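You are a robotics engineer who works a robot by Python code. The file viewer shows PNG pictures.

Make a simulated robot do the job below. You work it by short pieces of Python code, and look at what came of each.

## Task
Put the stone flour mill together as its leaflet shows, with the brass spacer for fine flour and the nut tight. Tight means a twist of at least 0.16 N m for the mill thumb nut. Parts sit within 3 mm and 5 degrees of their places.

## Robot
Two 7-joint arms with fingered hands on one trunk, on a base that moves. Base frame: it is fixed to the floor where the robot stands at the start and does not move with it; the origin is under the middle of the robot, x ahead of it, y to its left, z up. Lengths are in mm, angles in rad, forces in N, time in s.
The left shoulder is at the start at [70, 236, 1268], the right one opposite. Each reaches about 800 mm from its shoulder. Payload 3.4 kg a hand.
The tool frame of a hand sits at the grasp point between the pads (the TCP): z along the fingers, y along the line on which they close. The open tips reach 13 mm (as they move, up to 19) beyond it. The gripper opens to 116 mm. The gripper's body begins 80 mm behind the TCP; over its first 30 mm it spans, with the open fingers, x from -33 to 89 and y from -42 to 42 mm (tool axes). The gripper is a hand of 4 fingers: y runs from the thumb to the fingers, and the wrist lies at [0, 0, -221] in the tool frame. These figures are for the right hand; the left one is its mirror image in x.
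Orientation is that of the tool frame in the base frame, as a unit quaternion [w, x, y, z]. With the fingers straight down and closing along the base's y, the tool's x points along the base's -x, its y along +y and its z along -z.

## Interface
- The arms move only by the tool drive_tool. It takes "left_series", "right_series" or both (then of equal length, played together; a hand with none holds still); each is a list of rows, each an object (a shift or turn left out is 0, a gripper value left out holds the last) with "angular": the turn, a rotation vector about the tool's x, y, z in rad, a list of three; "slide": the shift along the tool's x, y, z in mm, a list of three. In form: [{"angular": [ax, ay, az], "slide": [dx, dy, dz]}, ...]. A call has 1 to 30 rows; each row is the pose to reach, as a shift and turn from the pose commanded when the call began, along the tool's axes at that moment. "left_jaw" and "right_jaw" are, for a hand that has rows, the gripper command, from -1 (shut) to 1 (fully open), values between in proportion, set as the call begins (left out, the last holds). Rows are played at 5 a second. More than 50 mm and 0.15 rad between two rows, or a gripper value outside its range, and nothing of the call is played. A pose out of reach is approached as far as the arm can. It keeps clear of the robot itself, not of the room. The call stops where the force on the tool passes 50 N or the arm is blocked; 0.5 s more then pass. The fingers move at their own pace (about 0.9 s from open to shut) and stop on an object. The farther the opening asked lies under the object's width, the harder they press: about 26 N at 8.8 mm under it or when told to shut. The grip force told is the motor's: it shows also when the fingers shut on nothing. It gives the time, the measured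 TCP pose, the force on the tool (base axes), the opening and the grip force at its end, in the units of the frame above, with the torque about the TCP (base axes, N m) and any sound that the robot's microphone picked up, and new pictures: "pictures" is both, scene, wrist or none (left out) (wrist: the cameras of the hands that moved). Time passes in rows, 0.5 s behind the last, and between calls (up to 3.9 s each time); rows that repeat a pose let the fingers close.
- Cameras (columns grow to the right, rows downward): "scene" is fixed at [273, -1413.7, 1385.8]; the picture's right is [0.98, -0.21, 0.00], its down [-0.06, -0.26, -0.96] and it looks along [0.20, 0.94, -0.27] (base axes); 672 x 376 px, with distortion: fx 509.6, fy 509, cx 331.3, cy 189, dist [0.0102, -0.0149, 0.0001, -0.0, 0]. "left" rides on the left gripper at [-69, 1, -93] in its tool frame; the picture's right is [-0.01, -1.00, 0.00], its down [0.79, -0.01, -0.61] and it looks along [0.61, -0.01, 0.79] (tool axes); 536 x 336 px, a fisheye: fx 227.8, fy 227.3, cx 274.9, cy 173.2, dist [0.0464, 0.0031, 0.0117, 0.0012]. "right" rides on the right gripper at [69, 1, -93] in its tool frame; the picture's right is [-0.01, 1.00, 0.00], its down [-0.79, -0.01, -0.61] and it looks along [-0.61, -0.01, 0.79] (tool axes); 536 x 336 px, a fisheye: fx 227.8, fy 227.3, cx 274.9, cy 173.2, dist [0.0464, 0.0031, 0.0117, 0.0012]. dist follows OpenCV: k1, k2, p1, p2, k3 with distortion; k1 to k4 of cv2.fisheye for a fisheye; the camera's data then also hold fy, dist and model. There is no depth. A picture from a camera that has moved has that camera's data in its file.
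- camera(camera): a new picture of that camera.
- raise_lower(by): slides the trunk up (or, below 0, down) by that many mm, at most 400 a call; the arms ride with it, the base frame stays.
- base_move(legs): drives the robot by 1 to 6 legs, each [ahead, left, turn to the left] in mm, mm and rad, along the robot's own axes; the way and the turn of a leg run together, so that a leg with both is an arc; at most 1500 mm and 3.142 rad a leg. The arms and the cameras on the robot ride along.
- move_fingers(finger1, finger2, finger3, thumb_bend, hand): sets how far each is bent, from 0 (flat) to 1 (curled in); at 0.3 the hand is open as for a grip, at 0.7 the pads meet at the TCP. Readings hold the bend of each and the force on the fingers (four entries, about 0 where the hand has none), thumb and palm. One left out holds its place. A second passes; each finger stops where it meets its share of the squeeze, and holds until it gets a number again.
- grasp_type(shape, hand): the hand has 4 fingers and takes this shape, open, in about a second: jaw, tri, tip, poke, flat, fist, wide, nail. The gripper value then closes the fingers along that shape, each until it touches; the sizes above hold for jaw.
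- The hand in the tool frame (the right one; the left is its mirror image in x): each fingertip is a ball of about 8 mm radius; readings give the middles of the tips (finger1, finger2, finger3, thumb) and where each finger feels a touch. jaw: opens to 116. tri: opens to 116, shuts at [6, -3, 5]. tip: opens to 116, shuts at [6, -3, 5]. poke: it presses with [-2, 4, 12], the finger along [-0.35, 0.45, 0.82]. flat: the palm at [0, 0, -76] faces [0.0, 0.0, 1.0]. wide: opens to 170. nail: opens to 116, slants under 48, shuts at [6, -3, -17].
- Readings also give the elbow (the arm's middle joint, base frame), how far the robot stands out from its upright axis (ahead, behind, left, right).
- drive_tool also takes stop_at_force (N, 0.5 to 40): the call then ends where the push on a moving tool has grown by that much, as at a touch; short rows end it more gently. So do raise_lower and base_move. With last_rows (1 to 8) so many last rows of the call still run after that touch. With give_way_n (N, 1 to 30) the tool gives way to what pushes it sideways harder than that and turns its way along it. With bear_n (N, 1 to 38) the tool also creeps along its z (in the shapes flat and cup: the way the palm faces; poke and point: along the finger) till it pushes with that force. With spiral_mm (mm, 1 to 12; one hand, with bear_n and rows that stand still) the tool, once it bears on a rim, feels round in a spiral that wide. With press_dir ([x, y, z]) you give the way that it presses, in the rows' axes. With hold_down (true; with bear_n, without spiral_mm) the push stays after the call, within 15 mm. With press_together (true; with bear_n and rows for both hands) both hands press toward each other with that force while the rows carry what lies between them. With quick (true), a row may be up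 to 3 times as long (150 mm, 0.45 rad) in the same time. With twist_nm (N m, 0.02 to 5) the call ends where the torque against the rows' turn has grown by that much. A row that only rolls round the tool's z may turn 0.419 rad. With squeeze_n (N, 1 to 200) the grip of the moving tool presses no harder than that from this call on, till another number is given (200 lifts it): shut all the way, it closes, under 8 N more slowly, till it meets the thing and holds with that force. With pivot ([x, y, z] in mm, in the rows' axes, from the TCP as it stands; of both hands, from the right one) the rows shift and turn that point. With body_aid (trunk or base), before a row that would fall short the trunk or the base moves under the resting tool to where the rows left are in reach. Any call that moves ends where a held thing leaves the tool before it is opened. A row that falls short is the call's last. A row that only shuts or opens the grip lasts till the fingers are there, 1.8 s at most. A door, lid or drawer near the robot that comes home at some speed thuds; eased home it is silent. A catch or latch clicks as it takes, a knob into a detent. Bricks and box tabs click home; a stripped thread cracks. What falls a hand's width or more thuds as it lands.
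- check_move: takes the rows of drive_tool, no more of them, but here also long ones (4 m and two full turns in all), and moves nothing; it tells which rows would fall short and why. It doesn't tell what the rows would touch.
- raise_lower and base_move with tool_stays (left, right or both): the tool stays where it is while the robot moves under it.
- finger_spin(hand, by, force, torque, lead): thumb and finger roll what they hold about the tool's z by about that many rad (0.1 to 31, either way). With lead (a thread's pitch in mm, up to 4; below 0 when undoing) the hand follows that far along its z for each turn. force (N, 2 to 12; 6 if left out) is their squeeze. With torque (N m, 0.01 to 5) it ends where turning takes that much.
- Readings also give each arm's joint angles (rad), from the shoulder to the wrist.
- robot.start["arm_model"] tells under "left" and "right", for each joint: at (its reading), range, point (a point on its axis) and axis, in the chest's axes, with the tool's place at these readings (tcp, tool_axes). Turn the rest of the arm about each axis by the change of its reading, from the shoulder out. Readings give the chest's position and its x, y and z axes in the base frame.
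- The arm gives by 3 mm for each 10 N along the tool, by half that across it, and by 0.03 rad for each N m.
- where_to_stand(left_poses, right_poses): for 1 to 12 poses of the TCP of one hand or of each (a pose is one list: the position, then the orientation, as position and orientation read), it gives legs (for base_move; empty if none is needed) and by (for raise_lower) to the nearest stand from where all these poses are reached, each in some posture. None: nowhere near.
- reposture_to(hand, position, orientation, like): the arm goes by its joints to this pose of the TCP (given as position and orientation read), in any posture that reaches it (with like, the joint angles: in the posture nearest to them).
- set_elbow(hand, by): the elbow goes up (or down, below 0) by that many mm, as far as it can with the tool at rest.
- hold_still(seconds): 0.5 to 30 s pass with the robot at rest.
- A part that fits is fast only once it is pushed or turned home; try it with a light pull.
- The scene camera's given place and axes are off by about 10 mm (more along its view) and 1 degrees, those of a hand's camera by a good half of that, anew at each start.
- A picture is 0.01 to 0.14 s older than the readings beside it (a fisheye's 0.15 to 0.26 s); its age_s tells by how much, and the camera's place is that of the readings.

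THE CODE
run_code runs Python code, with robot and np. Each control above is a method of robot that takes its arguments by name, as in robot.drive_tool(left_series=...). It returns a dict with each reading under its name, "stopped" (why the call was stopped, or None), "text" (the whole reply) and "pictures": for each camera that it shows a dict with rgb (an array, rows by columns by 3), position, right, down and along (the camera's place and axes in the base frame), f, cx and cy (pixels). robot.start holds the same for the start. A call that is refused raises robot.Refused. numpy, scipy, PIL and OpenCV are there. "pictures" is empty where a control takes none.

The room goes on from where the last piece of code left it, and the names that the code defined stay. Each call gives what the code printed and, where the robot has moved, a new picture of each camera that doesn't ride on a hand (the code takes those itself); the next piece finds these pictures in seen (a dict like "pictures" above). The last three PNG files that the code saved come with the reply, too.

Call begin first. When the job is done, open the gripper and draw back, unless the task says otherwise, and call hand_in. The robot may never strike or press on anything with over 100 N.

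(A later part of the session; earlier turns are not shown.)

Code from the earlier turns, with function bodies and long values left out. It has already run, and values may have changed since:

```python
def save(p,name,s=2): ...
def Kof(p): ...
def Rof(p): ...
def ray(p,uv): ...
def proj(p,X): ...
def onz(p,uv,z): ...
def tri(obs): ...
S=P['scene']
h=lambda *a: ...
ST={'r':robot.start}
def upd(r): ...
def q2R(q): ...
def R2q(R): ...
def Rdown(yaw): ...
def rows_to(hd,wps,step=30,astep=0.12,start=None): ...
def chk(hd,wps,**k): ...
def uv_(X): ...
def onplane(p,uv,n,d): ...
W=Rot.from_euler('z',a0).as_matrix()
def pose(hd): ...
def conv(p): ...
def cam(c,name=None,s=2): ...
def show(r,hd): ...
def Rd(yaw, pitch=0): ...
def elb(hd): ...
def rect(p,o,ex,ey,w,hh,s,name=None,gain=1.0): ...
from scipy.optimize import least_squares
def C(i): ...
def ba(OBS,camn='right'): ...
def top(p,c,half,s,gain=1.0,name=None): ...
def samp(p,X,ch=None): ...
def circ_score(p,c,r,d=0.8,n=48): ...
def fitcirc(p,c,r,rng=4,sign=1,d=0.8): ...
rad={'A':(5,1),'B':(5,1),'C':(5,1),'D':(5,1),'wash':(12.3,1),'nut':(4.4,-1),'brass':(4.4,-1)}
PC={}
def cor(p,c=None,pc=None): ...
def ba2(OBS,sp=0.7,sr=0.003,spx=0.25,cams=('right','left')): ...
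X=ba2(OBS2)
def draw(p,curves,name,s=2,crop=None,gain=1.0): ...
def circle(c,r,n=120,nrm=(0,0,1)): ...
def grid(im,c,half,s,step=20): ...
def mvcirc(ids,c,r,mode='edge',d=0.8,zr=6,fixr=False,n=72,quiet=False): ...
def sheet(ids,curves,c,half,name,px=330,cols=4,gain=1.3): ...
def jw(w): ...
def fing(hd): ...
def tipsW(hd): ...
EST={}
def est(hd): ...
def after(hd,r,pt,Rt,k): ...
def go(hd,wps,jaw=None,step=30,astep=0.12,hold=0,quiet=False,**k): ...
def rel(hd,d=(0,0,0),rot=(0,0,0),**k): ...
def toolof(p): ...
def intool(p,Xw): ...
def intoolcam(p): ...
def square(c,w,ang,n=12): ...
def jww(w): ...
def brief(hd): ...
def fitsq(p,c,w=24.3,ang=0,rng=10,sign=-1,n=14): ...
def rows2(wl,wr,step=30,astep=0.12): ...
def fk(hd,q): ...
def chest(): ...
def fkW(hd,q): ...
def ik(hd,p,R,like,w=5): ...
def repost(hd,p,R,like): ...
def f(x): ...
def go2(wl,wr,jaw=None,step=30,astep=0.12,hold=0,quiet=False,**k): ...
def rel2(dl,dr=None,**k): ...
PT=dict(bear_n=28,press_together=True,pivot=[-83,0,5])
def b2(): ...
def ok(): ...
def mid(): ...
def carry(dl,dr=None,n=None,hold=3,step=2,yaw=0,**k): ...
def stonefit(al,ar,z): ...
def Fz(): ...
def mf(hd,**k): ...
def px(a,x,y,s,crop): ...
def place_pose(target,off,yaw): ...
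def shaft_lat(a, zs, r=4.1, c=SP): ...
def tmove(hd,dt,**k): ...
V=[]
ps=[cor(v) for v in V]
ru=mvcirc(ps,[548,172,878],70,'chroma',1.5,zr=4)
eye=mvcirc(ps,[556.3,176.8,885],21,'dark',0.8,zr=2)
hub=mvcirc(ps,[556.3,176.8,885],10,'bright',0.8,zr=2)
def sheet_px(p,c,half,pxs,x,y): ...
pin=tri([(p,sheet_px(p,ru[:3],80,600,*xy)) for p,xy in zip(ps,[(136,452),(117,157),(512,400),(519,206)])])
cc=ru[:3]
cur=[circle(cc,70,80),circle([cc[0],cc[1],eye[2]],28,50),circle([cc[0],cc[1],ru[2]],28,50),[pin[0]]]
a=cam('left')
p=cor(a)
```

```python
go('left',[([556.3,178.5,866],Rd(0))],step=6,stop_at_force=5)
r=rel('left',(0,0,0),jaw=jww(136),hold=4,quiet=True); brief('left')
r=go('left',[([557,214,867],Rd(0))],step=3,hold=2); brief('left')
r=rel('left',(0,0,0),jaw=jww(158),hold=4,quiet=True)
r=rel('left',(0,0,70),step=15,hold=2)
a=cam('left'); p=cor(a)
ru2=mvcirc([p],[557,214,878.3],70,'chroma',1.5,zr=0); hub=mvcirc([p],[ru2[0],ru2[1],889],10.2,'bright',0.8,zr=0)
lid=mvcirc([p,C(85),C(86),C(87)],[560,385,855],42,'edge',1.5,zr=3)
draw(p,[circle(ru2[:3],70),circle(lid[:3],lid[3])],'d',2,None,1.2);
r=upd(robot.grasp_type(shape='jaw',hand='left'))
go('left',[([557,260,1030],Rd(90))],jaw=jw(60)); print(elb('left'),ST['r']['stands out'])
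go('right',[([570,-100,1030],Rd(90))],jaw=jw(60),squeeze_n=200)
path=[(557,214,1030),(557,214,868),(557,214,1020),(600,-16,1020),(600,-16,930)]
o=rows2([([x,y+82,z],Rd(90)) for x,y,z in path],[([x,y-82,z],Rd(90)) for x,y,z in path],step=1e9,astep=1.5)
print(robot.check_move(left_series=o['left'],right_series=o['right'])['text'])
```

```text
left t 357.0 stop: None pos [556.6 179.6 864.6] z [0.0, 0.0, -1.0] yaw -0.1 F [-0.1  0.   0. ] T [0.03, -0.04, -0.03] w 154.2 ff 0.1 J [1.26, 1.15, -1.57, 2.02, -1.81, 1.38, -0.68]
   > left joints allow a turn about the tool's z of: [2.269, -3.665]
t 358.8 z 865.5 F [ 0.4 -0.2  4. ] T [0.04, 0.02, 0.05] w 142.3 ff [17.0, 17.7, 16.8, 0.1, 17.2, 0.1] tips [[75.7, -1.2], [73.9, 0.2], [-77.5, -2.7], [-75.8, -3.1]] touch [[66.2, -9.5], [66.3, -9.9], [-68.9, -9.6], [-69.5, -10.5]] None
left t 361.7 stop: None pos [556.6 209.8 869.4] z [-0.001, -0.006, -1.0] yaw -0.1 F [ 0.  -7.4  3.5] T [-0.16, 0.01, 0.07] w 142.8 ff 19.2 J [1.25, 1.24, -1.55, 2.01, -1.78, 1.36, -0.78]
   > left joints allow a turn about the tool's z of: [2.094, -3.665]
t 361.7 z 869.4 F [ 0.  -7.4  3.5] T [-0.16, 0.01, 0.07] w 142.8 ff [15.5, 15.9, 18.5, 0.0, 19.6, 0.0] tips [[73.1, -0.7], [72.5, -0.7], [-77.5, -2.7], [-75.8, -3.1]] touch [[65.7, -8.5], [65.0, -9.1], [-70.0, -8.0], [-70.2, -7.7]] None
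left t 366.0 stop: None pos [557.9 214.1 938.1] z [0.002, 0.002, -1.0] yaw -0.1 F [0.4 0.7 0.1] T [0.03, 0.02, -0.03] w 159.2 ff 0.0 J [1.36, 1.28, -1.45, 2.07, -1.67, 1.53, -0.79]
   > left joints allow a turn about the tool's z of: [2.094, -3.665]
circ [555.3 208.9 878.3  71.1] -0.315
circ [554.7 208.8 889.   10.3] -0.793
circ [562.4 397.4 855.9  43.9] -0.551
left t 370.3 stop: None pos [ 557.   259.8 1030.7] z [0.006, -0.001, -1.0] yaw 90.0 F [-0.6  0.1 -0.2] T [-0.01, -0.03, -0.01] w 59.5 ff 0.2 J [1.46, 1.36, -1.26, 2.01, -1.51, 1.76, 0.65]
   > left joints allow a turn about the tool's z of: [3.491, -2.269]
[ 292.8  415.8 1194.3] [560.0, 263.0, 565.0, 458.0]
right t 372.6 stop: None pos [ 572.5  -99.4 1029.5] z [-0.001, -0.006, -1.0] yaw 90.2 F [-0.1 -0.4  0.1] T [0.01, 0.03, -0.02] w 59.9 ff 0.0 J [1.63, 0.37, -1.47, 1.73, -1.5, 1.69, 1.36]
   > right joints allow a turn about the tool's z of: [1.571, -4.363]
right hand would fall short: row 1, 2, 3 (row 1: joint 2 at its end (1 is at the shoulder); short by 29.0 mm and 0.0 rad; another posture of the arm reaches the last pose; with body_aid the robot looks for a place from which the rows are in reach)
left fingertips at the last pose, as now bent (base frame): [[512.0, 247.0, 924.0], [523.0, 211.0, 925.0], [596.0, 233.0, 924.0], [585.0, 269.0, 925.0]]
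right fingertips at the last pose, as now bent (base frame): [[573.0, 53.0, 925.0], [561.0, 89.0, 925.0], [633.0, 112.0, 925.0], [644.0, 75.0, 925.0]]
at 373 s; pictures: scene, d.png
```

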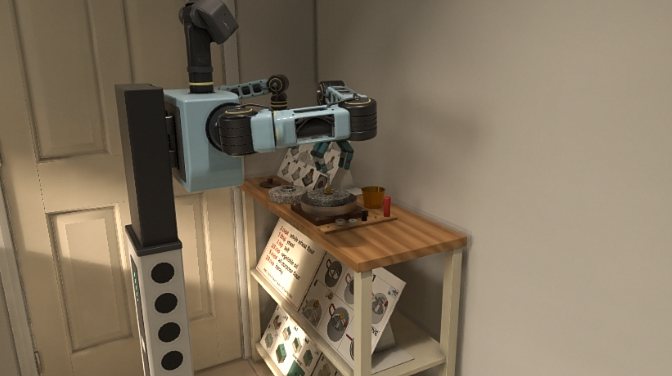

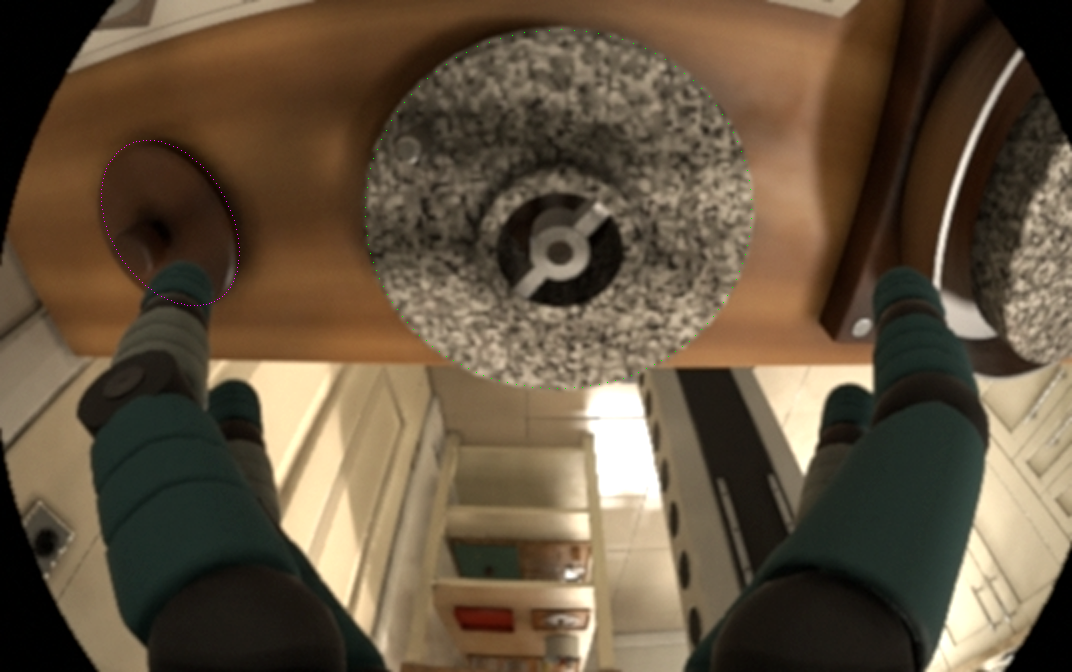

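```python
for q in [(430,367),(436,400),(442,430)]: print(onz(p,np.array(q)/2-0.5,0))
print(tri([(p,np.array((47,540))/2-.5),(C(18),np.array((45,490))/2-.5),(C(60),np.array(proj(C(60),[330,560,1000])))][:2]))
r=upd(robot.set_elbow(hand='left',by=-50)); show(r,'left'); print(elb('left'),r['stands out'])
```

```text
[-226.2  569.     0. ]
[-361.8  572.3    0. ]
[-501.7  575.     0. ]
(array([354.4, 632.4, 941.7]), [3.3, 2.1])
left t 374.0 stop: None pos [ 557.1  260.3 1030.3] z [0.002, -0.003, -1.0] yaw 90.0 F [ 0.1 -0.6  0.7] T [-0.02, 0.01, 0.0] w 59.5 ff 0.1 J [0.91, 1.26, -0.64, 2.01, -1.63, 1.91, 0.65]
[ 308.9  408.3 1152.6] [494.0, 263.0, 565.0, 364.0]
at 374 s; pictures: scene
```

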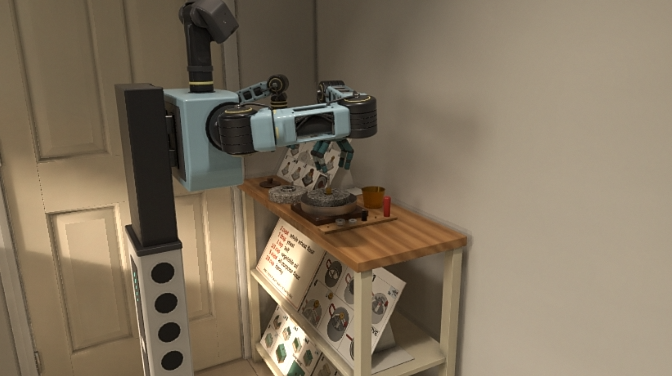

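```python
Sc=conv(S); print('door lever',onplane(Sc,h(400,292),np.array([0,1.,0]),520),onplane(Sc,h(375,294),np.array([0,1.,0]),520))
r=upd(robot.set_elbow(hand='left',by=70)); print(elb('left'),r['stands out'])
go('left',[([557,220,1030],Rd(90))],quiet=True)
r=upd(robot.base_move(legs=[[0,38,0.01]])); EST.clear()
xy=r['robot x, y, heading']; print(W.T@np.array([xy[0],xy[1],0]),xy[2],r['stands out'],r['stopped'])
path=[(555,209,1030),(555,206,868),(555,209,1020),(600,-16,1020),(600,-16,930)]
o=rows2([([x,y+82,z],Rd(90)) for x,y,z in path],[([x,y-82,z],Rd(90)) for x,y,z in path],step=1e9,astep=1.5)
print(robot.check_move(left_series=o['left'],right_series=o['right'])['text'])
```

```text
door lever [ 350.3  520.  1011.9] [ 302.2  520.  1012.4]
[ 297.8  414.1 1194.7] [494.0, 263.0, 567.0, 365.0]
[143.1 -46.4   0. ] 0.308 [494.0, 263.0, 559.0, 367.0] None
every row is in reach
left fingertips at the last pose, as now bent (base frame): [[511.0, 247.0, 925.0], [522.0, 210.0, 926.0], [595.0, 232.0, 925.0], [584.0, 268.0, 926.0]]
right fingertips at the last pose, as now bent (base frame): [[572.0, 53.0, 925.0], [560.0, 89.0, 925.0], [632.0, 111.0, 925.0], [643.0, 75.0, 925.0]]
at 378 s; pictures: scene
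```

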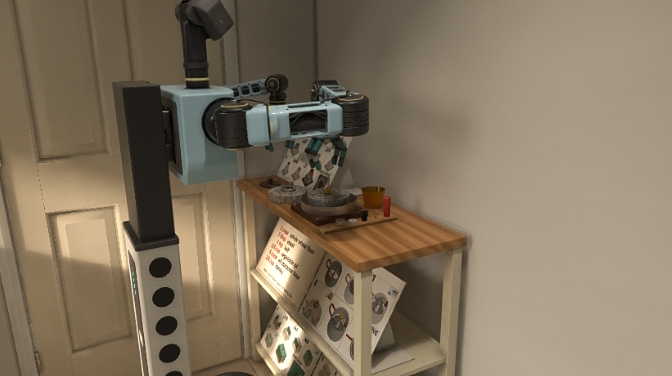

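```python
RC=np.array([555,209.])
go2(([RC[0],RC[1]+93,1030],Rd(90)),([RC[0],RC[1]-93,1030],Rd(90)),step=20,quiet=True); print(elb('left'),ST['r']['stands out'])
go2(([RC[0],RC[1]+93,905],Rd(90)),([RC[0],RC[1]-93,905],Rd(90)),step=12,hold=2,stop_at_force=6); print(elb('left'),ST['r']['stands out'])
al=cam('left'); ar=cam('right')
for a in(al,ar):
    p=cor(a); hub=mvcirc([p],[RC[0],RC[1],889],20.2,'dark',0.8,zr=0,fixr=True)
    hd=a['cam']
    draw(p,[circle([RC[0],RC[1],878],70),circle(hub[:3],20.2,40)]+[circle([x[0],x[1],865],8,20) for x in tipsW(hd)],hd,2,None,1.0)
```

```text
[ 294.7  456.6 1192.7] [481.0, 263.0, 567.0, 298.0]
left t 385.9 stop: None pos [553.3 303.1 903.7] z [-0.002, -0.001, -1.0] yaw 90.1 F [0. 1. 0.] T [-0.01, 0.01, -0.04] w 59.5 ff 0.1 J [1.09, 1.35, -1.28, 1.99, -1.74, 1.45, 0.63]
   > left joints allow a turn about the tool's z of: [3.491, -2.269]
   > right joints allow a turn about the tool's z of: [1.571, -4.363]
right t 385.9 stop: None pos [554.3 118.8 904.3] z [-0.003, 0.0, -1.0] yaw 90.0 F [-0.6  0.2 -1.1] T [0.0, -0.02, 0.0] w 60.0 ff 0.1 J [1.44, -0.27, -1.68, 1.1, -1.65, 1.44, 1.39]
   > left joints allow a turn about the tool's z of: [3.491, -2.269]
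   > right joints allow a turn about the tool's z of: [1.571, -4.363]
[ 292.3  452.8 1167.7] [479.0, 263.0, 566.0, 298.0]
circ [556.2 208.5 889.   20.2] -0.688
circ [556.8 204.1 889.   20.2] -0.765
at 386 s; pictures: scene, left.png, right.png
```

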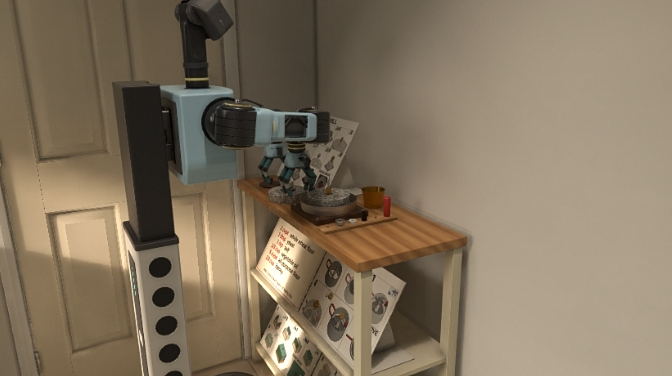

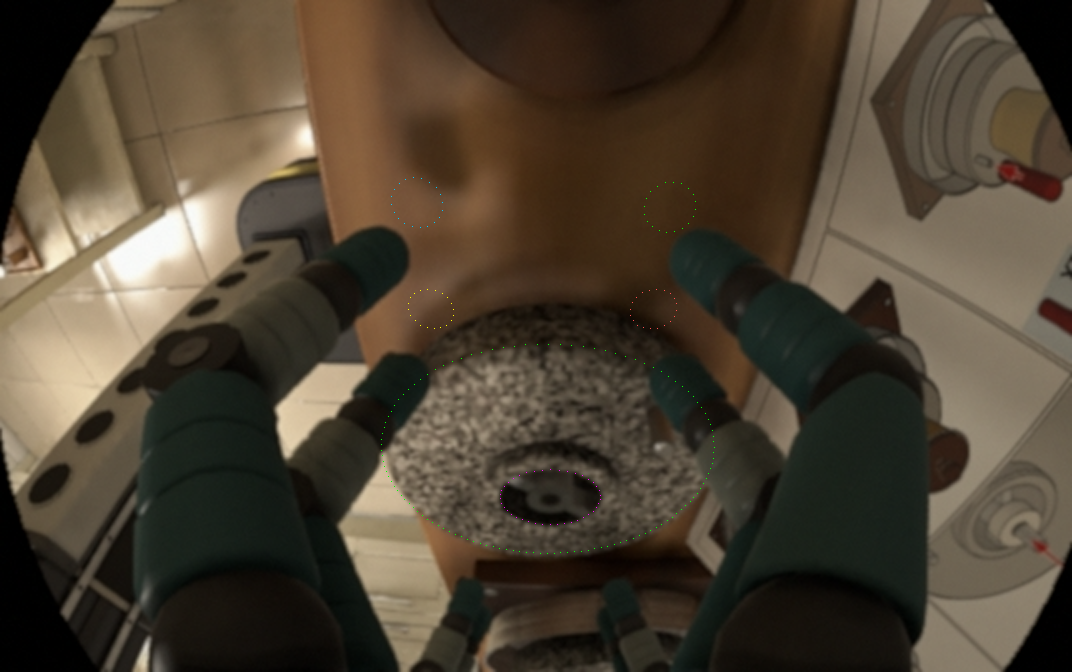

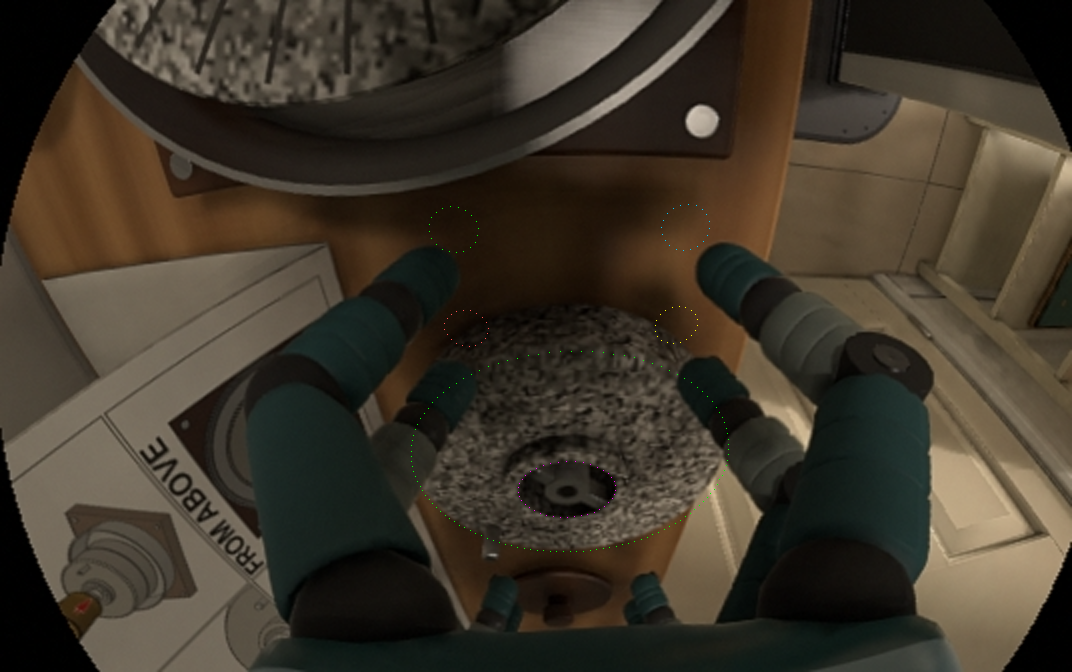

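```python
RC=np.array([556.2,207.5])
go2(([RC[0],RC[1]+93,898],Rd(90)),([RC[0],RC[1]-92.5,898],Rd(90)),step=6,quiet=True)
r=go2(([RC[0],RC[1]+93,869],Rd(90)),([RC[0],RC[1]-92.5,869],Rd(90)),step=5,stop_at_force=5,quiet=True); b2()
if not r['stopped']:
    r=carry((0,-6,0),(0,6,0),bear_n=None,press_together=None,pivot=None)
    r=carry((0,0,0),hold=9,bear_n=10)
    r=carry((0,0,0),hold=9,bear_n=30)
    PT['bear_n']=30
    r=carry((0,0,13),hold=5)
    r=upd(robot.hold_still(seconds=1.5)); b2()
al=cam('left','left'); ar=cam('right','right')
```

```text
l t 388.7 [556.1 300.4 870.2] z [-0.004, -0.001] yaw 90.1 F [0.1 0.1 0.2] T [-0.02, -0.0, -0.02] ff [0.0, 0.1] touch [] None
r t 388.7 [555.1 115.3 868.3] z [0.001, -0.004] yaw 89.8 F [-0.3  0.2  0. ] T [-0.02, -0.04, -0.02] ff [0.1, 0.0] touch [] None
l t 390.1 [556.1 295.4 871.1] z [-0.002, -0.001] yaw 90.1 F [ 0.6  0.6 -0.1] T [-0.01, -0.03, -0.02] ff [0.6, 0.0] touch [[23.8, 34.3, 3.3], None] None
r t 390.1 [555.2 122.1 869.5] z [0.004, -0.005] yaw 89.8 F [ 0.2 -1.1 -0.3] T [0.02, 0.03, -0.03] ff [0.0, 0.4] touch [None, [-24.4, -34.1, 4.7]] None
mid [555.6 208.8 870.3]
l t 392.4 [555.8 292.1 870.6] z [-0.001, 0.004] yaw 90.0 F [-0.7  9.5 -0.3] T [0.06, -0.05, -0.12] ff [6.1, 3.6] touch [[23.6, 35.9, 4.4], [24.0, -35.6, 4.7]] None
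r t 392.4 [556.1 125.7 868.8] z [0.004, -0.009] yaw 89.7 F [-0.2 -7.5  1.1] T [-0.05, -0.03, -0.1] ff [3.6, 5.4] touch [[-23.7, 35.4, 4.7], [-23.0, -34.6, 5.2]] None
mid [555.9 208.9 869.7]
l t 395.1 [555.6 289.8 870.9] z [-0.001, 0.014] yaw 89.8 F [-2.4 30.5  1.3] T [0.17, -0.06, -0.09] ff [16.4, 14.6] touch [[21.2, 35.8, 4.8], [22.6, -36.9, 4.9]] None
r t 395.1 [556.9 126.9 869.2] z [0.003, -0.018] yaw 90.1 F [ -0.3 -32.1   4.6] T [-0.04, 0.04, 0.2] ff [18.5, 14.3] touch [[-22.5, 36.4, 5.0], [-22.8, -35.7, 5.1]] None
mid [556.3 208.4 870. ]
l t 398.1 [558.6 290.9 881.6] z [-0.002, 0.016] yaw 89.8 F [-0.3 29.5 -4.9] T [0.26, -0.02, -0.09] ff [17.8, 15.7] touch [[22.1, 35.2, 4.3], [23.2, -36.2, 4.9]] None
r t 398.1 [557.7 127.5 878.1] z [0.004, -0.022] yaw 89.9 F [ -0.2 -29.2  -5.6] T [-0.24, 0.06, 0.08] ff [18.0, 16.7] touch [[-23.3, 36.4, 4.5], [-22.1, -36.0, 3.3]] None
mid [558.1 209.2 879.9]
l t 399.6 [558.5 290.9 881.4] z [-0.002, 0.016] yaw 89.8 F [ 0.3 30.5 -5.2] T [0.25, -0.01, -0.08] ff [18.2, 16.5] touch [[21.9, 35.7, 4.9], [23.0, -35.9, 4.5]] None
r t 399.6 [557.5 127.5 878.1] z [0.004, -0.022] yaw 90.0 F [ -0.1 -30.2  -5.1] T [-0.25, 0.01, 0.12] ff [19.0, 17.6] touch [[-23.4, 36.9, 4.3], [-22.0, -35.7, 3.2]] None
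pic 92 left [557.5 357.2 975.4]
pic 93 right [557.5  59.7 972.4]
at 400 s; pictures: scene, left.png, right.png
```

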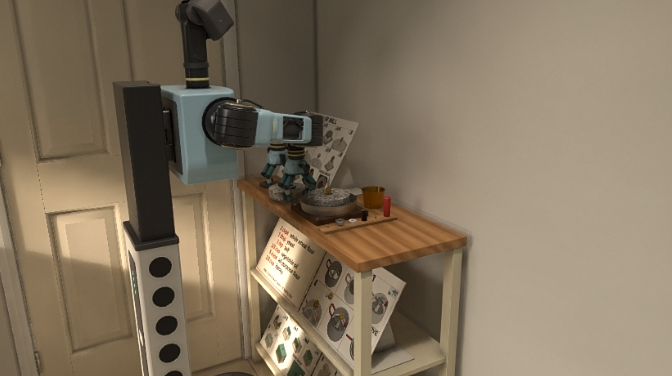

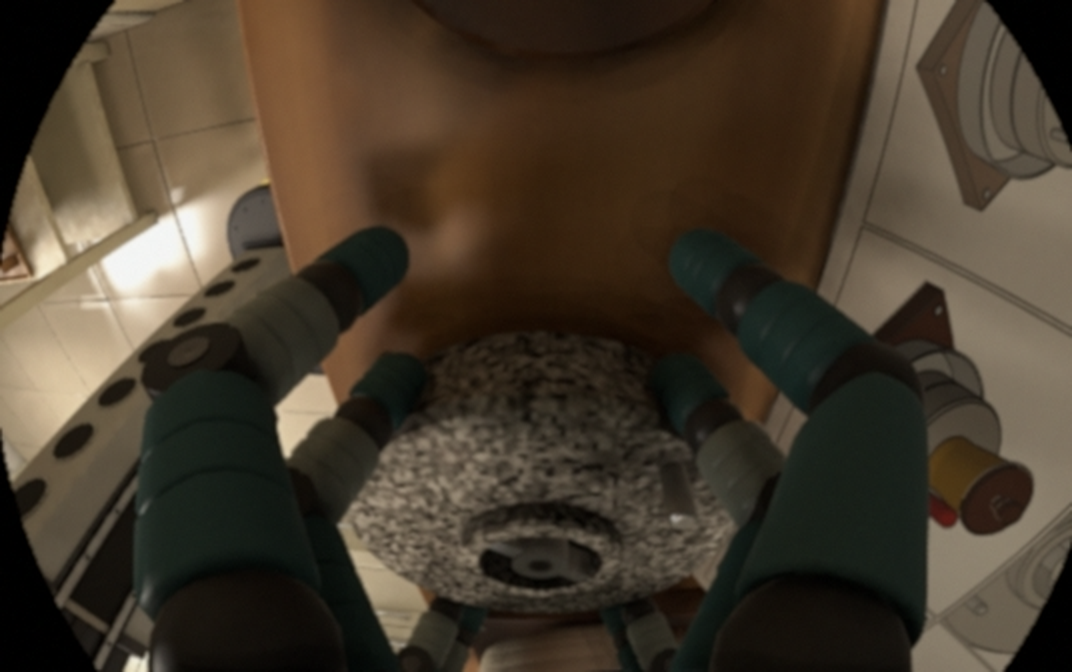

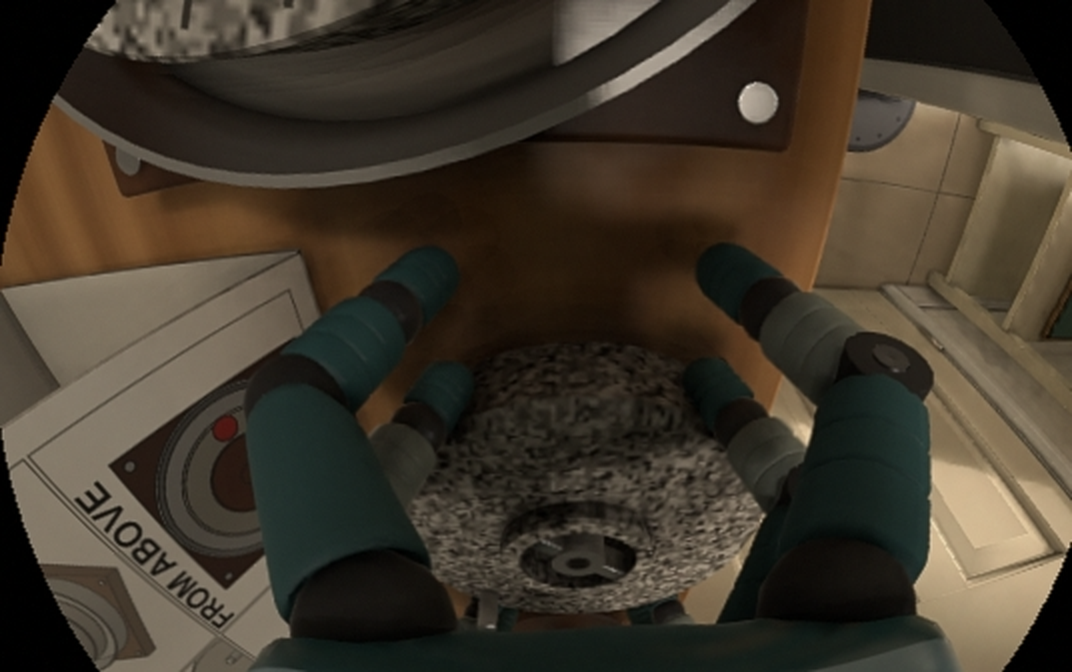

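```python
def lev(): return (pose('left')[0][2]-pose('right')[0][2]-1.8)/2
r=carry((0,0,70-0.7),(0,0,70+0.7),step=6,hold=2)
if ok(): r=carry((0,0,70),step=6,hold=2)
if ok(): r=carry((21,-112,0),step=6,hold=2)
if ok():
    m=mid(); l=lev(); r=carry((600.1-m[0],-16.4-m[1],-l*0.7),(600.1-m[0],-16.4-m[1],l*0.7),step=6,hold=3)
al=cam('left','left'); ar=cam('right','right')
```

```text
l t 403.0 [557.6 290.5 949.9] z [-0.002, 0.016] yaw 89.8 F [-0.6 30.3 -4.8] T [0.26, -0.01, -0.1] ff [20.1, 17.3] touch [[21.3, 36.6, 5.6], [23.1, -36.4, 4.2]] None
r t 403.0 [557.6 126.6 949.1] z [0.005, -0.021] yaw 89.8 F [  0.1 -30.2  -5.5] T [-0.28, 0.0, 0.02] ff [20.4, 19.8] touch [[-23.5, 36.6, 3.6], [-22.0, -36.4, 4.2]] None
mid [557.6 208.5 949.5]
l t 406.0 [ 558.2  290.3 1020.2] z [-0.002, 0.013] yaw 89.8 F [-1.3 30.1 -5.6] T [0.29, -0.04, -0.1] ff [20.6, 17.8] touch [[21.6, 36.0, 5.4], [23.1, -36.6, 5.1]] None
r t 406.0 [ 558.8  125.8 1020.3] z [0.005, -0.024] yaw 89.8 F [  0.1 -30.4  -5.5] T [-0.29, 0.06, 0.03] ff [20.4, 20.5] touch [[-23.4, 35.8, 5.3], [-22.2, -34.4, 5.3]] None
mid [ 558.5  208.1 1020.2]
l t 410.6 [ 577.9  178.4 1018.7] z [-0.003, 0.015] yaw 89.7 F [-1.5 27.8 -5.8] T [0.23, -0.01, -0.23] ff [22.0, 16.2] touch [[22.6, 35.1, 5.2], [23.0, -35.8, 5.1]] None
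r t 410.6 [ 578.2   14.2 1019.6] z [0.004, -0.022] yaw 89.8 F [  1.7 -28.3  -5.6] T [-0.29, 0.06, -0.04] ff [19.0, 21.2] touch [[-22.6, 35.2, 5.1], [-22.8, -34.9, 4.5]] None
mid [ 578.1   96.3 1019.2]
l t 415.6 [ 600.7   65.5 1020.2] z [-0.004, 0.019] yaw 89.4 F [-2.6 30.3 -4.3] T [0.26, -0.05, -0.31] ff [22.9, 15.4] touch [[22.8, 35.2, 5.1], [22.9, -34.9, 4.8]] None
r t 415.6 [ 599.6  -99.2 1018.8] z [-0.0, -0.02] yaw 89.6 F [  2.9 -30.9  -5.5] T [-0.25, 0.01, -0.1] ff [18.2, 21.5] touch [[-22.9, 35.2, 4.8], [-22.3, -35.2, 4.9]] None
mid [ 600.1  -16.9 1019.5]
pic 94 left [ 600.4  131.7 1116.5]
pic 95 right [ 598.4 -167.  1113.2]
at 416 s; pictures: scene, left.png, right.png
```

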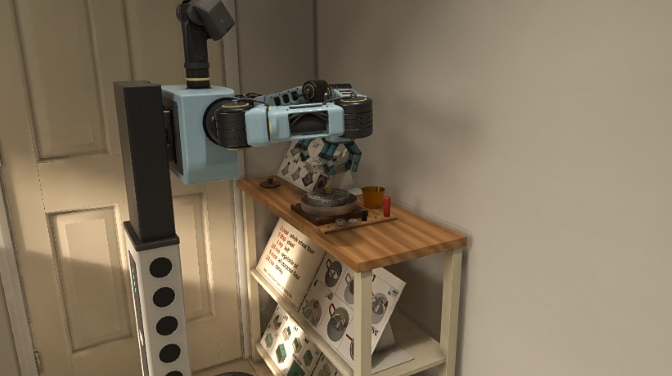

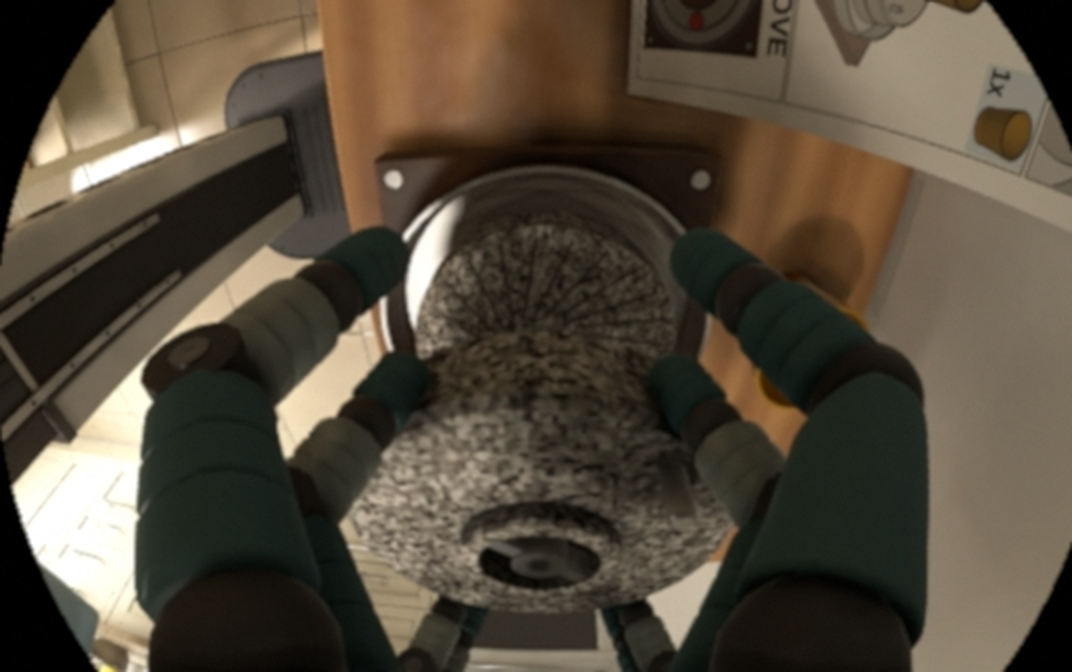

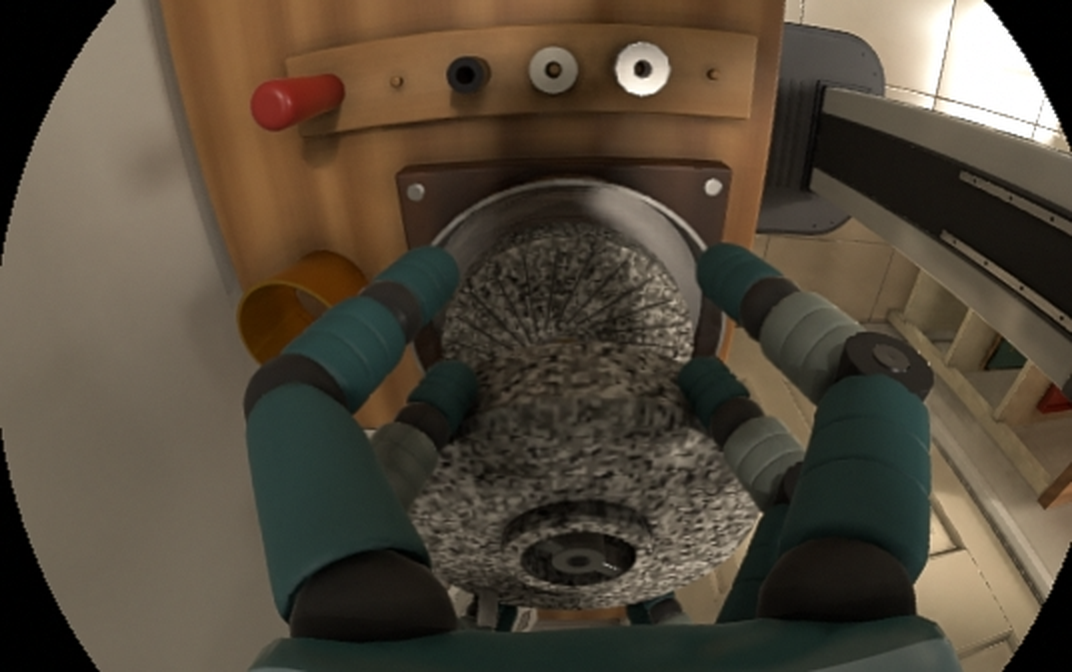

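```python
def refine(a,keys,rng=4):
    p=cor(a,pc=np.zeros(6)); O=[]
    for k in keys:
        c,s=fitcirc(p,X[k],rad[k][0],rng,rad[k][1]); O.append((k,proj(p,c),s))
    def f(x):
        q=cor(a,pc=x); return np.r_[np.concatenate([proj(q,X[k])-u for k,u,s in O])/0.2,x[:3]/0.9,x[3:]/[0.0015,0.0015,0.006]]
    s=least_squares(f,np.zeros(6),x_scale=[1,1,1,.003,.003,.003]); PC[a['id']]=s.x
    print('refine',a['id'],s.x[:3],np.round(s.x[3:],4).tolist(),'res',np.round(s.fun[:-6]*0.2,2).tolist(),[round(o[2],2) for o in O])
    return cor(a)
def hubpos():
    global al,ar
    al=cam('left'); ar=cam('right'); pl=refine(al,['C','D']); pr=refine(ar,['A','B','wash']); m=mid()
    c0=np.array([m[0],m[1],m[2]+18])
    el=mvcirc([pl],c0,20.2,'dark',0.8,zr=0,fixr=True); er=mvcirc([pr],c0,20.2,'dark',0.8,zr=0,fixr=True)
    Xh,res=tri([(pl,proj(pl,el[:3])),(pr,proj(pr,er[:3]))]); print('eye',Xh,res,'mid',m)
    sheet([pl,pr],[circle(Xh,20.2,50),circle(Xh,4.5,20),circle([600.1,-16.3,Xh[2]],10,30)],Xh,35,'s1',600,2,1.8)
    return Xh
r=carry((0,0,-36),step=3,hold=3)
Xh=hubpos()
```

```text
l t 418.8 [599.2  65.5 984.6] z [-0.003, 0.02] yaw 89.4 F [-1.2 29.5 -5.6] T [0.28, -0.02, -0.28] ff [22.5, 15.2] touch [[22.7, 35.9, 4.6], [22.3, -36.5, 4.5]] None
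r t 418.8 [ 599.8 -100.3  982.8] z [-0.0, -0.02] yaw 89.5 F [  1.7 -29.4  -5.5] T [-0.25, 0.07, -0.1] ff [17.6, 20.2] touch [[-23.3, 34.5, 4.7], [-23.4, -34.5, 5.0]] None
mid [599.5 -17.4 983.7]
refine 96 [ 0.3  1.5 -1.4] [0.0005, -0.0001, 0.0] res [-0.05, -0.04, 0.06, -0.05] [np.float64(0.74), np.float64(0.68)]
refine 97 [-0.3  0.7 -0.5] [0.0002, 0.0, 0.0041] res [-0.05, -0.01, 0.07, 0.05, -0.0, -0.02] [np.float64(0.8), np.float64(0.67), np.float64(0.82)]
circ [ 599.6  -13.6 1001.7   20.2] -0.724
circ [ 599.4  -18.4 1001.7   20.2] -0.817
eye [ 599.4  -16.  1000.5] [0.2, 0.1] mid [599.5 -17.4 983.7]
at 419 s; pictures: scene, s1.png
```

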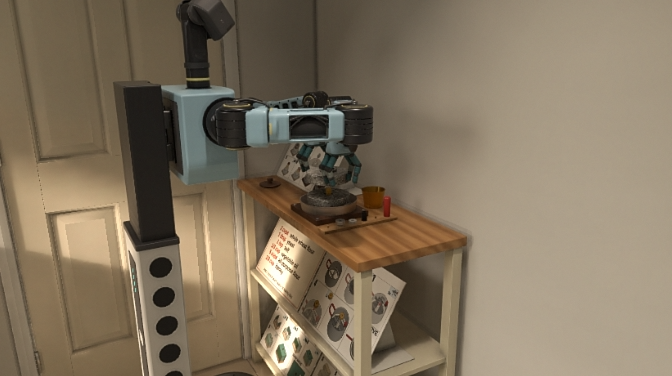

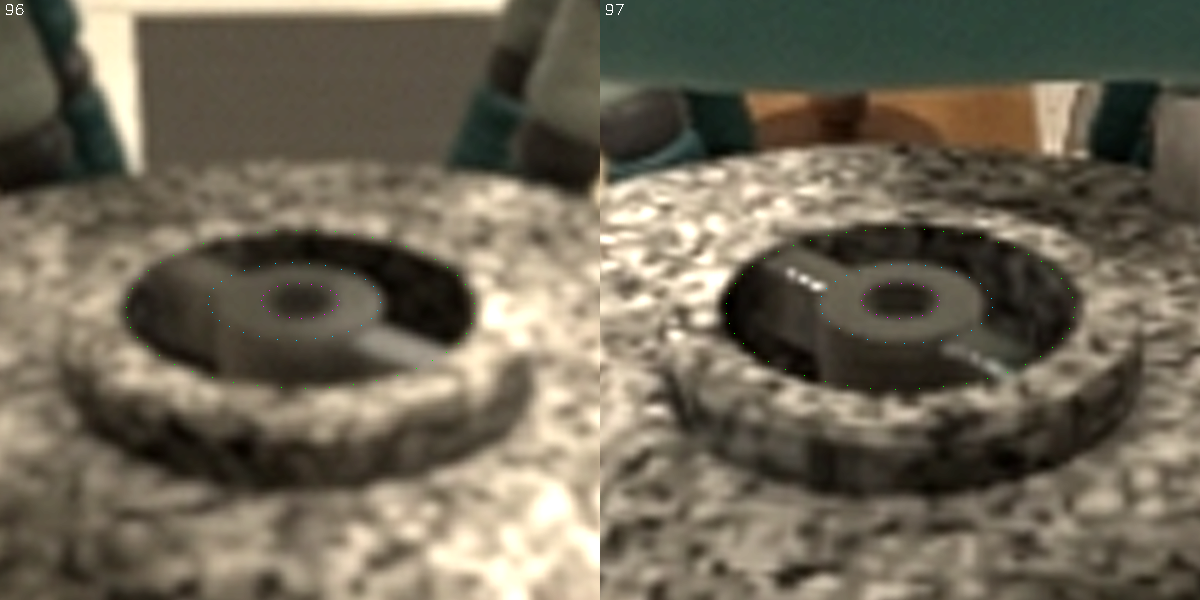

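```python
r=carry((0.6,-0.3,-3),step=1,hold=2)
for k in range(6):
    r=carry((0,0,-3),step=1,hold=2)
    if Fz()>-6.5 or r['stopped']: break
Xh=hubpos()
```

```text
l t 420.2 [601.1  66.7 982.7] z [-0.003, 0.018] yaw 89.5 F [-1.9 30.  -5. ] T [0.25, 0.04, -0.24] ff [22.3, 16.2] touch [[21.7, 34.8, 4.9], [23.2, -35.1, 3.7]] None
r t 420.2 [600.8 -99.8 978.8] z [-0.0, -0.02] yaw 89.6 F [  1.9 -29.8  -6.9] T [-0.28, -0.03, -0.02] ff [18.2, 19.8] touch [[-22.7, 35.0, 5.3], [-21.8, -34.9, 5.0]] None
mid [600.9 -16.6 980.8]
l t 421.6 [601.5  65.6 979.6] z [-0.003, 0.018] yaw 89.5 F [-0.8 29.4 -4.1] T [0.27, -0.02, -0.25] ff [21.1, 15.8] touch [[22.4, 34.8, 5.7], [23.0, -35.0, 5.2]] None
r t 421.6 [601.6 -99.8 976.6] z [0.003, -0.02] yaw 89.8 F [  0.7 -30.2  -5.8] T [-0.28, 0.0, -0.05] ff [18.0, 19.0] touch [[-23.0, 35.1, 4.0], [-21.3, -34.9, 4.8]] None
mid [601.5 -17.1 978.1]
l t 423.0 [600.9  64.4 976.1] z [-0.003, 0.02] yaw 89.6 F [-1.6 30.1 -4.8] T [0.29, 0.02, -0.26] ff [21.5, 15.8] touch [[22.7, 35.4, 4.9], [23.8, -34.8, 5.3]] None
r t 423.0 [ 600.7 -101.   974. ] z [0.004, -0.022] yaw 89.8 F [  1.4 -30.6  -5.9] T [-0.29, 0.01, -0.04] ff [17.9, 19.3] touch [[-22.8, 36.0, 4.1], [-22.1, -35.6, 4.3]] None
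mid [600.8 -18.3 975. ]
l t 424.3 [601.5  65.1 972.4] z [-0.001, 0.019] yaw 89.5 F [-2.2 30.2 -5.5] T [0.24, -0.04, -0.25] ff [21.8, 15.6] touch [[21.3, 35.7, 4.7], [23.1, -35.2, 5.0]] None
r t 424.3 [ 600.5 -100.4  970.4] z [-0.002, -0.021] yaw 89.6 F [  1.3 -29.6  -5.8] T [-0.27, 0.05, -0.05] ff [17.1, 19.2] touch [[-23.4, 36.0, 5.3], [-21.7, -34.7, 3.9]] None
mid [601.  -17.7 971.4]
l t 425.7 [602.8  64.7 969.7] z [-0.003, 0.02] yaw 89.5 F [-1.5 28.7 -5.6] T [0.24, -0.0, -0.26] ff [21.0, 14.4] touch [[22.3, 34.5, 5.1], [22.2, -35.7, 5.0]] None
r t 425.7 [ 600.5 -100.4  968.1] z [-0.001, -0.018] yaw 89.6 F [  2.9 -29.1  -6. ] T [-0.28, 0.03, -0.11] ff [16.6, 19.5] touch [[-23.2, 34.5, 3.5], [-22.3, -34.7, 3.8]] None
mid [601.6 -17.8 968.9]
l t 426.9 [601.9  63.3 966.5] z [-0.003, 0.02] yaw 89.5 F [-1.8 30.1 -5. ] T [0.26, -0.01, -0.27] ff [21.5, 15.0] touch [[22.0, 34.9, 4.7], [23.0, -36.4, 5.1]] None
r t 426.9 [600.2 -99.6 964.5] z [-0.001, -0.018] yaw 89.6 F [  2.5 -29.8  -5. ] T [-0.26, 0.03, -0.14] ff [16.9, 18.8] touch [[-23.2, 35.2, 4.9], [-22.0, -35.0, 5.6]] None
mid [601.  -18.2 965.5]
l t 428.5 [601.6  64.7 964.2] z [-0.005, 0.016] yaw 89.5 F [-1.6 29.3 -5.5] T [0.26, -0.05, -0.25] ff [21.6, 14.9] touch [[21.7, 35.4, 4.4], [22.8, -34.6, 3.6]] None
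r t 428.5 [600.  -99.8 961.9] z [-0.001, -0.018] yaw 89.6 F [  2.  -29.8  -5.9] T [-0.25, 0.03, -0.1] ff [16.6, 19.5] touch [[-22.9, 35.0, 5.6], [-22.5, -35.2, 4.1]] None
mid [600.8 -17.5 963. ]
refine 98 [ 0.2  1.8 -2.5] [0.0005, -0.0001, -0.0001] res [-0.09, -0.06, 0.1, -0.06] [np.float64(0.76), np.float64(0.68)]
refine 99 [ 0.3  1.3 -0.4] [0.0003, 0.0, 0.003] res [-0.07, 0.08, 0.12, 0.06, -0.06, -0.09] [np.float64(0.76), np.float64(0.68), np.float64(0.84)]
circ [600.1 -13.1 981.   20.2] -0.718
circ [600.1 -20.  981.   20.2] -0.842
eye [600.  -16.6 979.3] [0.1, 0.0] mid [600.8 -17.5 963. ]
at 429 s; pictures: scene, s1.png
```

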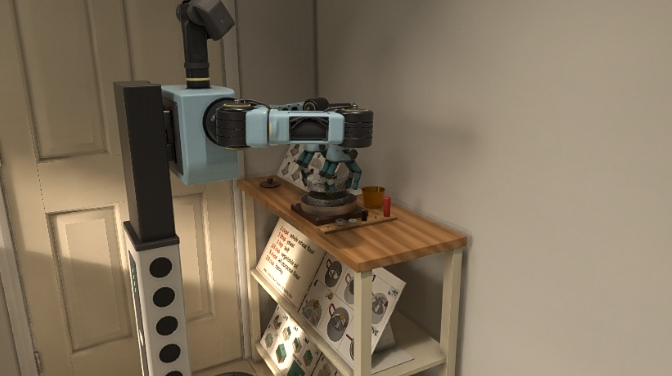

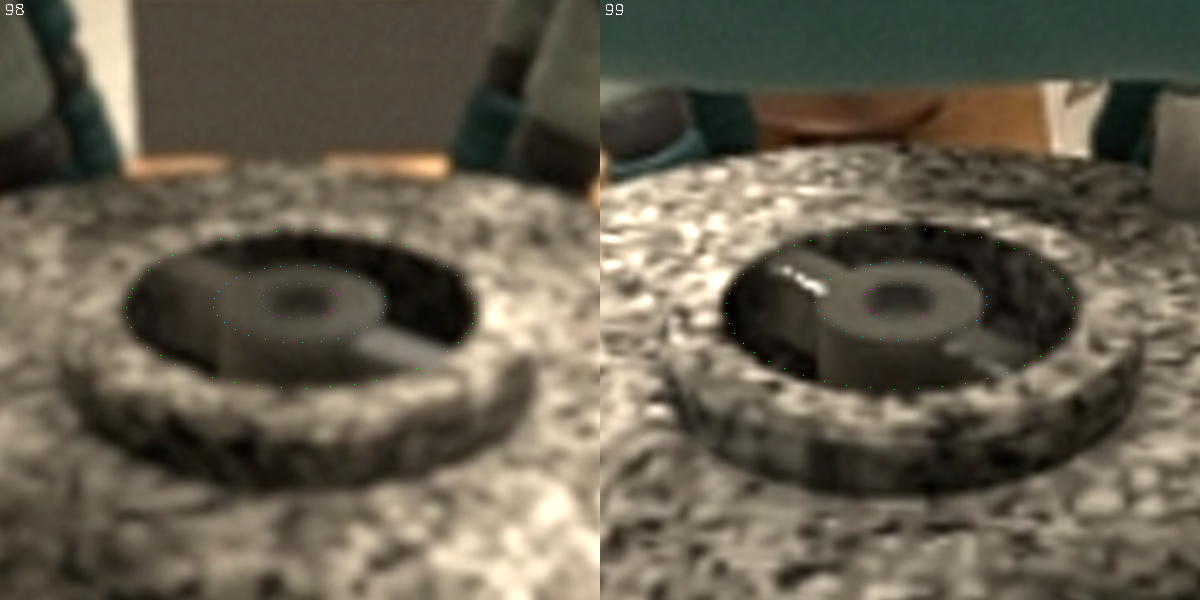

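```python
for k in range(10):
    r=carry((0,0,-4 if k<5 else -2),step=1,hold=2)
    if Fz()>-3 or r['stopped']: break
al=cam('left','left'); ar=cam('right','right')
```

```text
l t 430.1 [601.6  64.4 959.4] z [-0.003, 0.018] yaw 89.5 F [-1.2 30.1 -5.1] T [0.28, -0.04, -0.2] ff [20.6, 15.5] touch [[22.4, 35.4, 4.8], [22.9, -35.1, 4.8]] None
r t 430.1 [ 600.4 -101.   958. ] z [-0.001, -0.018] yaw 89.6 F [  1.5 -30.2  -6.1] T [-0.27, 0.03, -0.06] ff [17.0, 18.6] touch [[-22.3, 36.2, 5.0], [-22.0, -34.4, 3.8]] None
mid [601.  -18.3 958.7]
l t 431.4 [601.7  63.7 956.5] z [-0.001, 0.019] yaw 89.6 F [-1.8 30.9 -5.4] T [0.27, 0.0, -0.21] ff [20.5, 15.5] touch [[21.9, 34.8, 5.6], [23.6, -35.1, 4.9]] None
r t 431.4 [ 601.6 -100.6  953.6] z [-0.002, -0.021] yaw 89.6 F [  2.  -30.1  -6.1] T [-0.26, 0.01, -0.03] ff [16.9, 18.1] touch [[-22.9, 34.9, 4.0], [-22.3, -35.0, 5.0]] None
mid [601.6 -18.5 955. ]
l t 432.8 [602.9  65.5 952.3] z [-0.003, 0.018] yaw 89.6 F [-1.2 31.7 -5.3] T [0.23, 0.0, -0.25] ff [21.4, 15.4] touch [[22.2, 35.0, 3.4], [23.0, -34.7, 4.0]] None
r t 432.8 [ 600.7 -100.8  950. ] z [0.001, -0.022] yaw 89.6 F [  0.9 -28.4  -6.3] T [-0.29, 0.01, -0.1] ff [16.6, 18.6] touch [[-23.4, 35.0, 4.2], [-21.8, -34.7, 4.7]] None
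mid [601.8 -17.7 951.1]
l t 434.7 [599.9  64.6 946.8] z [-0.003, 0.018] yaw 89.6 F [-1.  29.6 -5.8] T [0.25, -0.03, -0.16] ff [20.4, 16.1] touch [[22.1, 35.1, 4.3], [23.1, -35.4, 4.5]] None
r t 434.7 [ 601.8 -100.6  945.4] z [-0.002, -0.021] yaw 89.6 F [  1.8 -30.4  -6.6] T [-0.29, 0.03, -0.06] ff [17.0, 18.4] touch [[-22.9, 36.3, 4.3], [-21.9, -34.6, 4.2]] None
mid [600.8 -18.  946.1]
l t 436.1 [600.4  64.5 943.8] z [-0.004, 0.019] yaw 89.7 F [-1.9 29.6 -5.1] T [0.25, -0.04, -0.16] ff [20.1, 16.2] touch [[22.5, 34.6, 4.1], [23.2, -36.6, 4.5]] None
r t 436.1 [ 600.1 -101.2  941.7] z [-0.0, -0.02] yaw 89.8 F [  0.6 -29.9  -6.3] T [-0.27, 0.05, 0.0] ff [17.3, 18.0] touch [[-22.2, 35.3, 4.6], [-21.7, -35.5, 5.0]] None
mid [600.3 -18.4 942.8]
l t 437.1 [601.3  64.7 942.3] z [-0.003, 0.018] yaw 89.6 F [-1.8 29.9 -5.4] T [0.28, -0.02, -0.18] ff [20.3, 15.6] touch [[21.7, 35.3, 5.2], [23.1, -35.2, 4.9]] None
r t 437.1 [ 601.3 -101.2  938.7] z [-0.002, -0.021] yaw 89.7 F [  1.1 -29.5  -5.7] T [-0.27, 0.04, -0.07] ff [17.2, 18.7] touch [[-23.3, 35.4, 5.1], [-21.8, -35.4, 4.3]] None
mid [601.3 -18.2 940.5]
l t 438.1 [599.9  65.3 939.4] z [-0.004, 0.019] yaw 89.8 F [-1.3 31.  -5.5] T [0.28, -0.05, -0.14] ff [20.0, 15.9] touch [[22.3, 35.6, 5.0], [23.0, -36.2, 4.7]] None
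r t 438.1 [600.7 -99.6 937.2] z [-0.001, -0.018] yaw 89.7 F [  0.9 -30.1  -6.5] T [-0.28, 0.01, -0.06] ff [17.4, 18.2] touch [[-22.8, 35.4, 5.0], [-22.1, -35.1, 3.7]] None
mid [600.3 -17.2 938.3]
l t 439.1 [601.7  65.4 938.5] z [-0.004, 0.019] yaw 89.8 F [-0.6 31.  -4.1] T [0.25, -0.01, -0.13] ff [20.6, 16.1] touch [[22.3, 34.7, 5.5], [22.5, -36.3, 5.0]] None
r t 439.1 [601.6 -98.9 936.9] z [0.001, -0.019] yaw 89.7 F [  0.8 -30.2  -3.6] T [-0.22, 0.08, -0.03] ff [17.2, 18.2] touch [[-24.1, 35.1, 5.0], [-22.0, -35.3, 4.7]] None
mid [601.6 -16.7 937.7]
l t 440.2 [601.5  65.4 938.1] z [-0.003, 0.015] yaw 89.7 F [-0.6 30.6 -0.5] T [0.13, 0.01, -0.14] ff [20.4, 16.6] touch [[22.1, 34.9, 5.9], [22.4, -36.0, 4.6]] None
r t 440.2 [601.4 -99.  936.5] z [0.001, -0.014] yaw 89.6 F [  1.1 -30.2   1.2] T [-0.11, 0.06, 0.01] ff [17.5, 18.5] touch [[-23.0, 35.4, 5.3], [-22.1, -35.3, 5.3]] None
mid [601.5 -16.8 937.3]
pic 100 left [ 601.1  132.  1033.4]
pic 101 right [ 599.1 -167.7 1031.1]
at 440 s; pictures: scene, left.png, right.png
```

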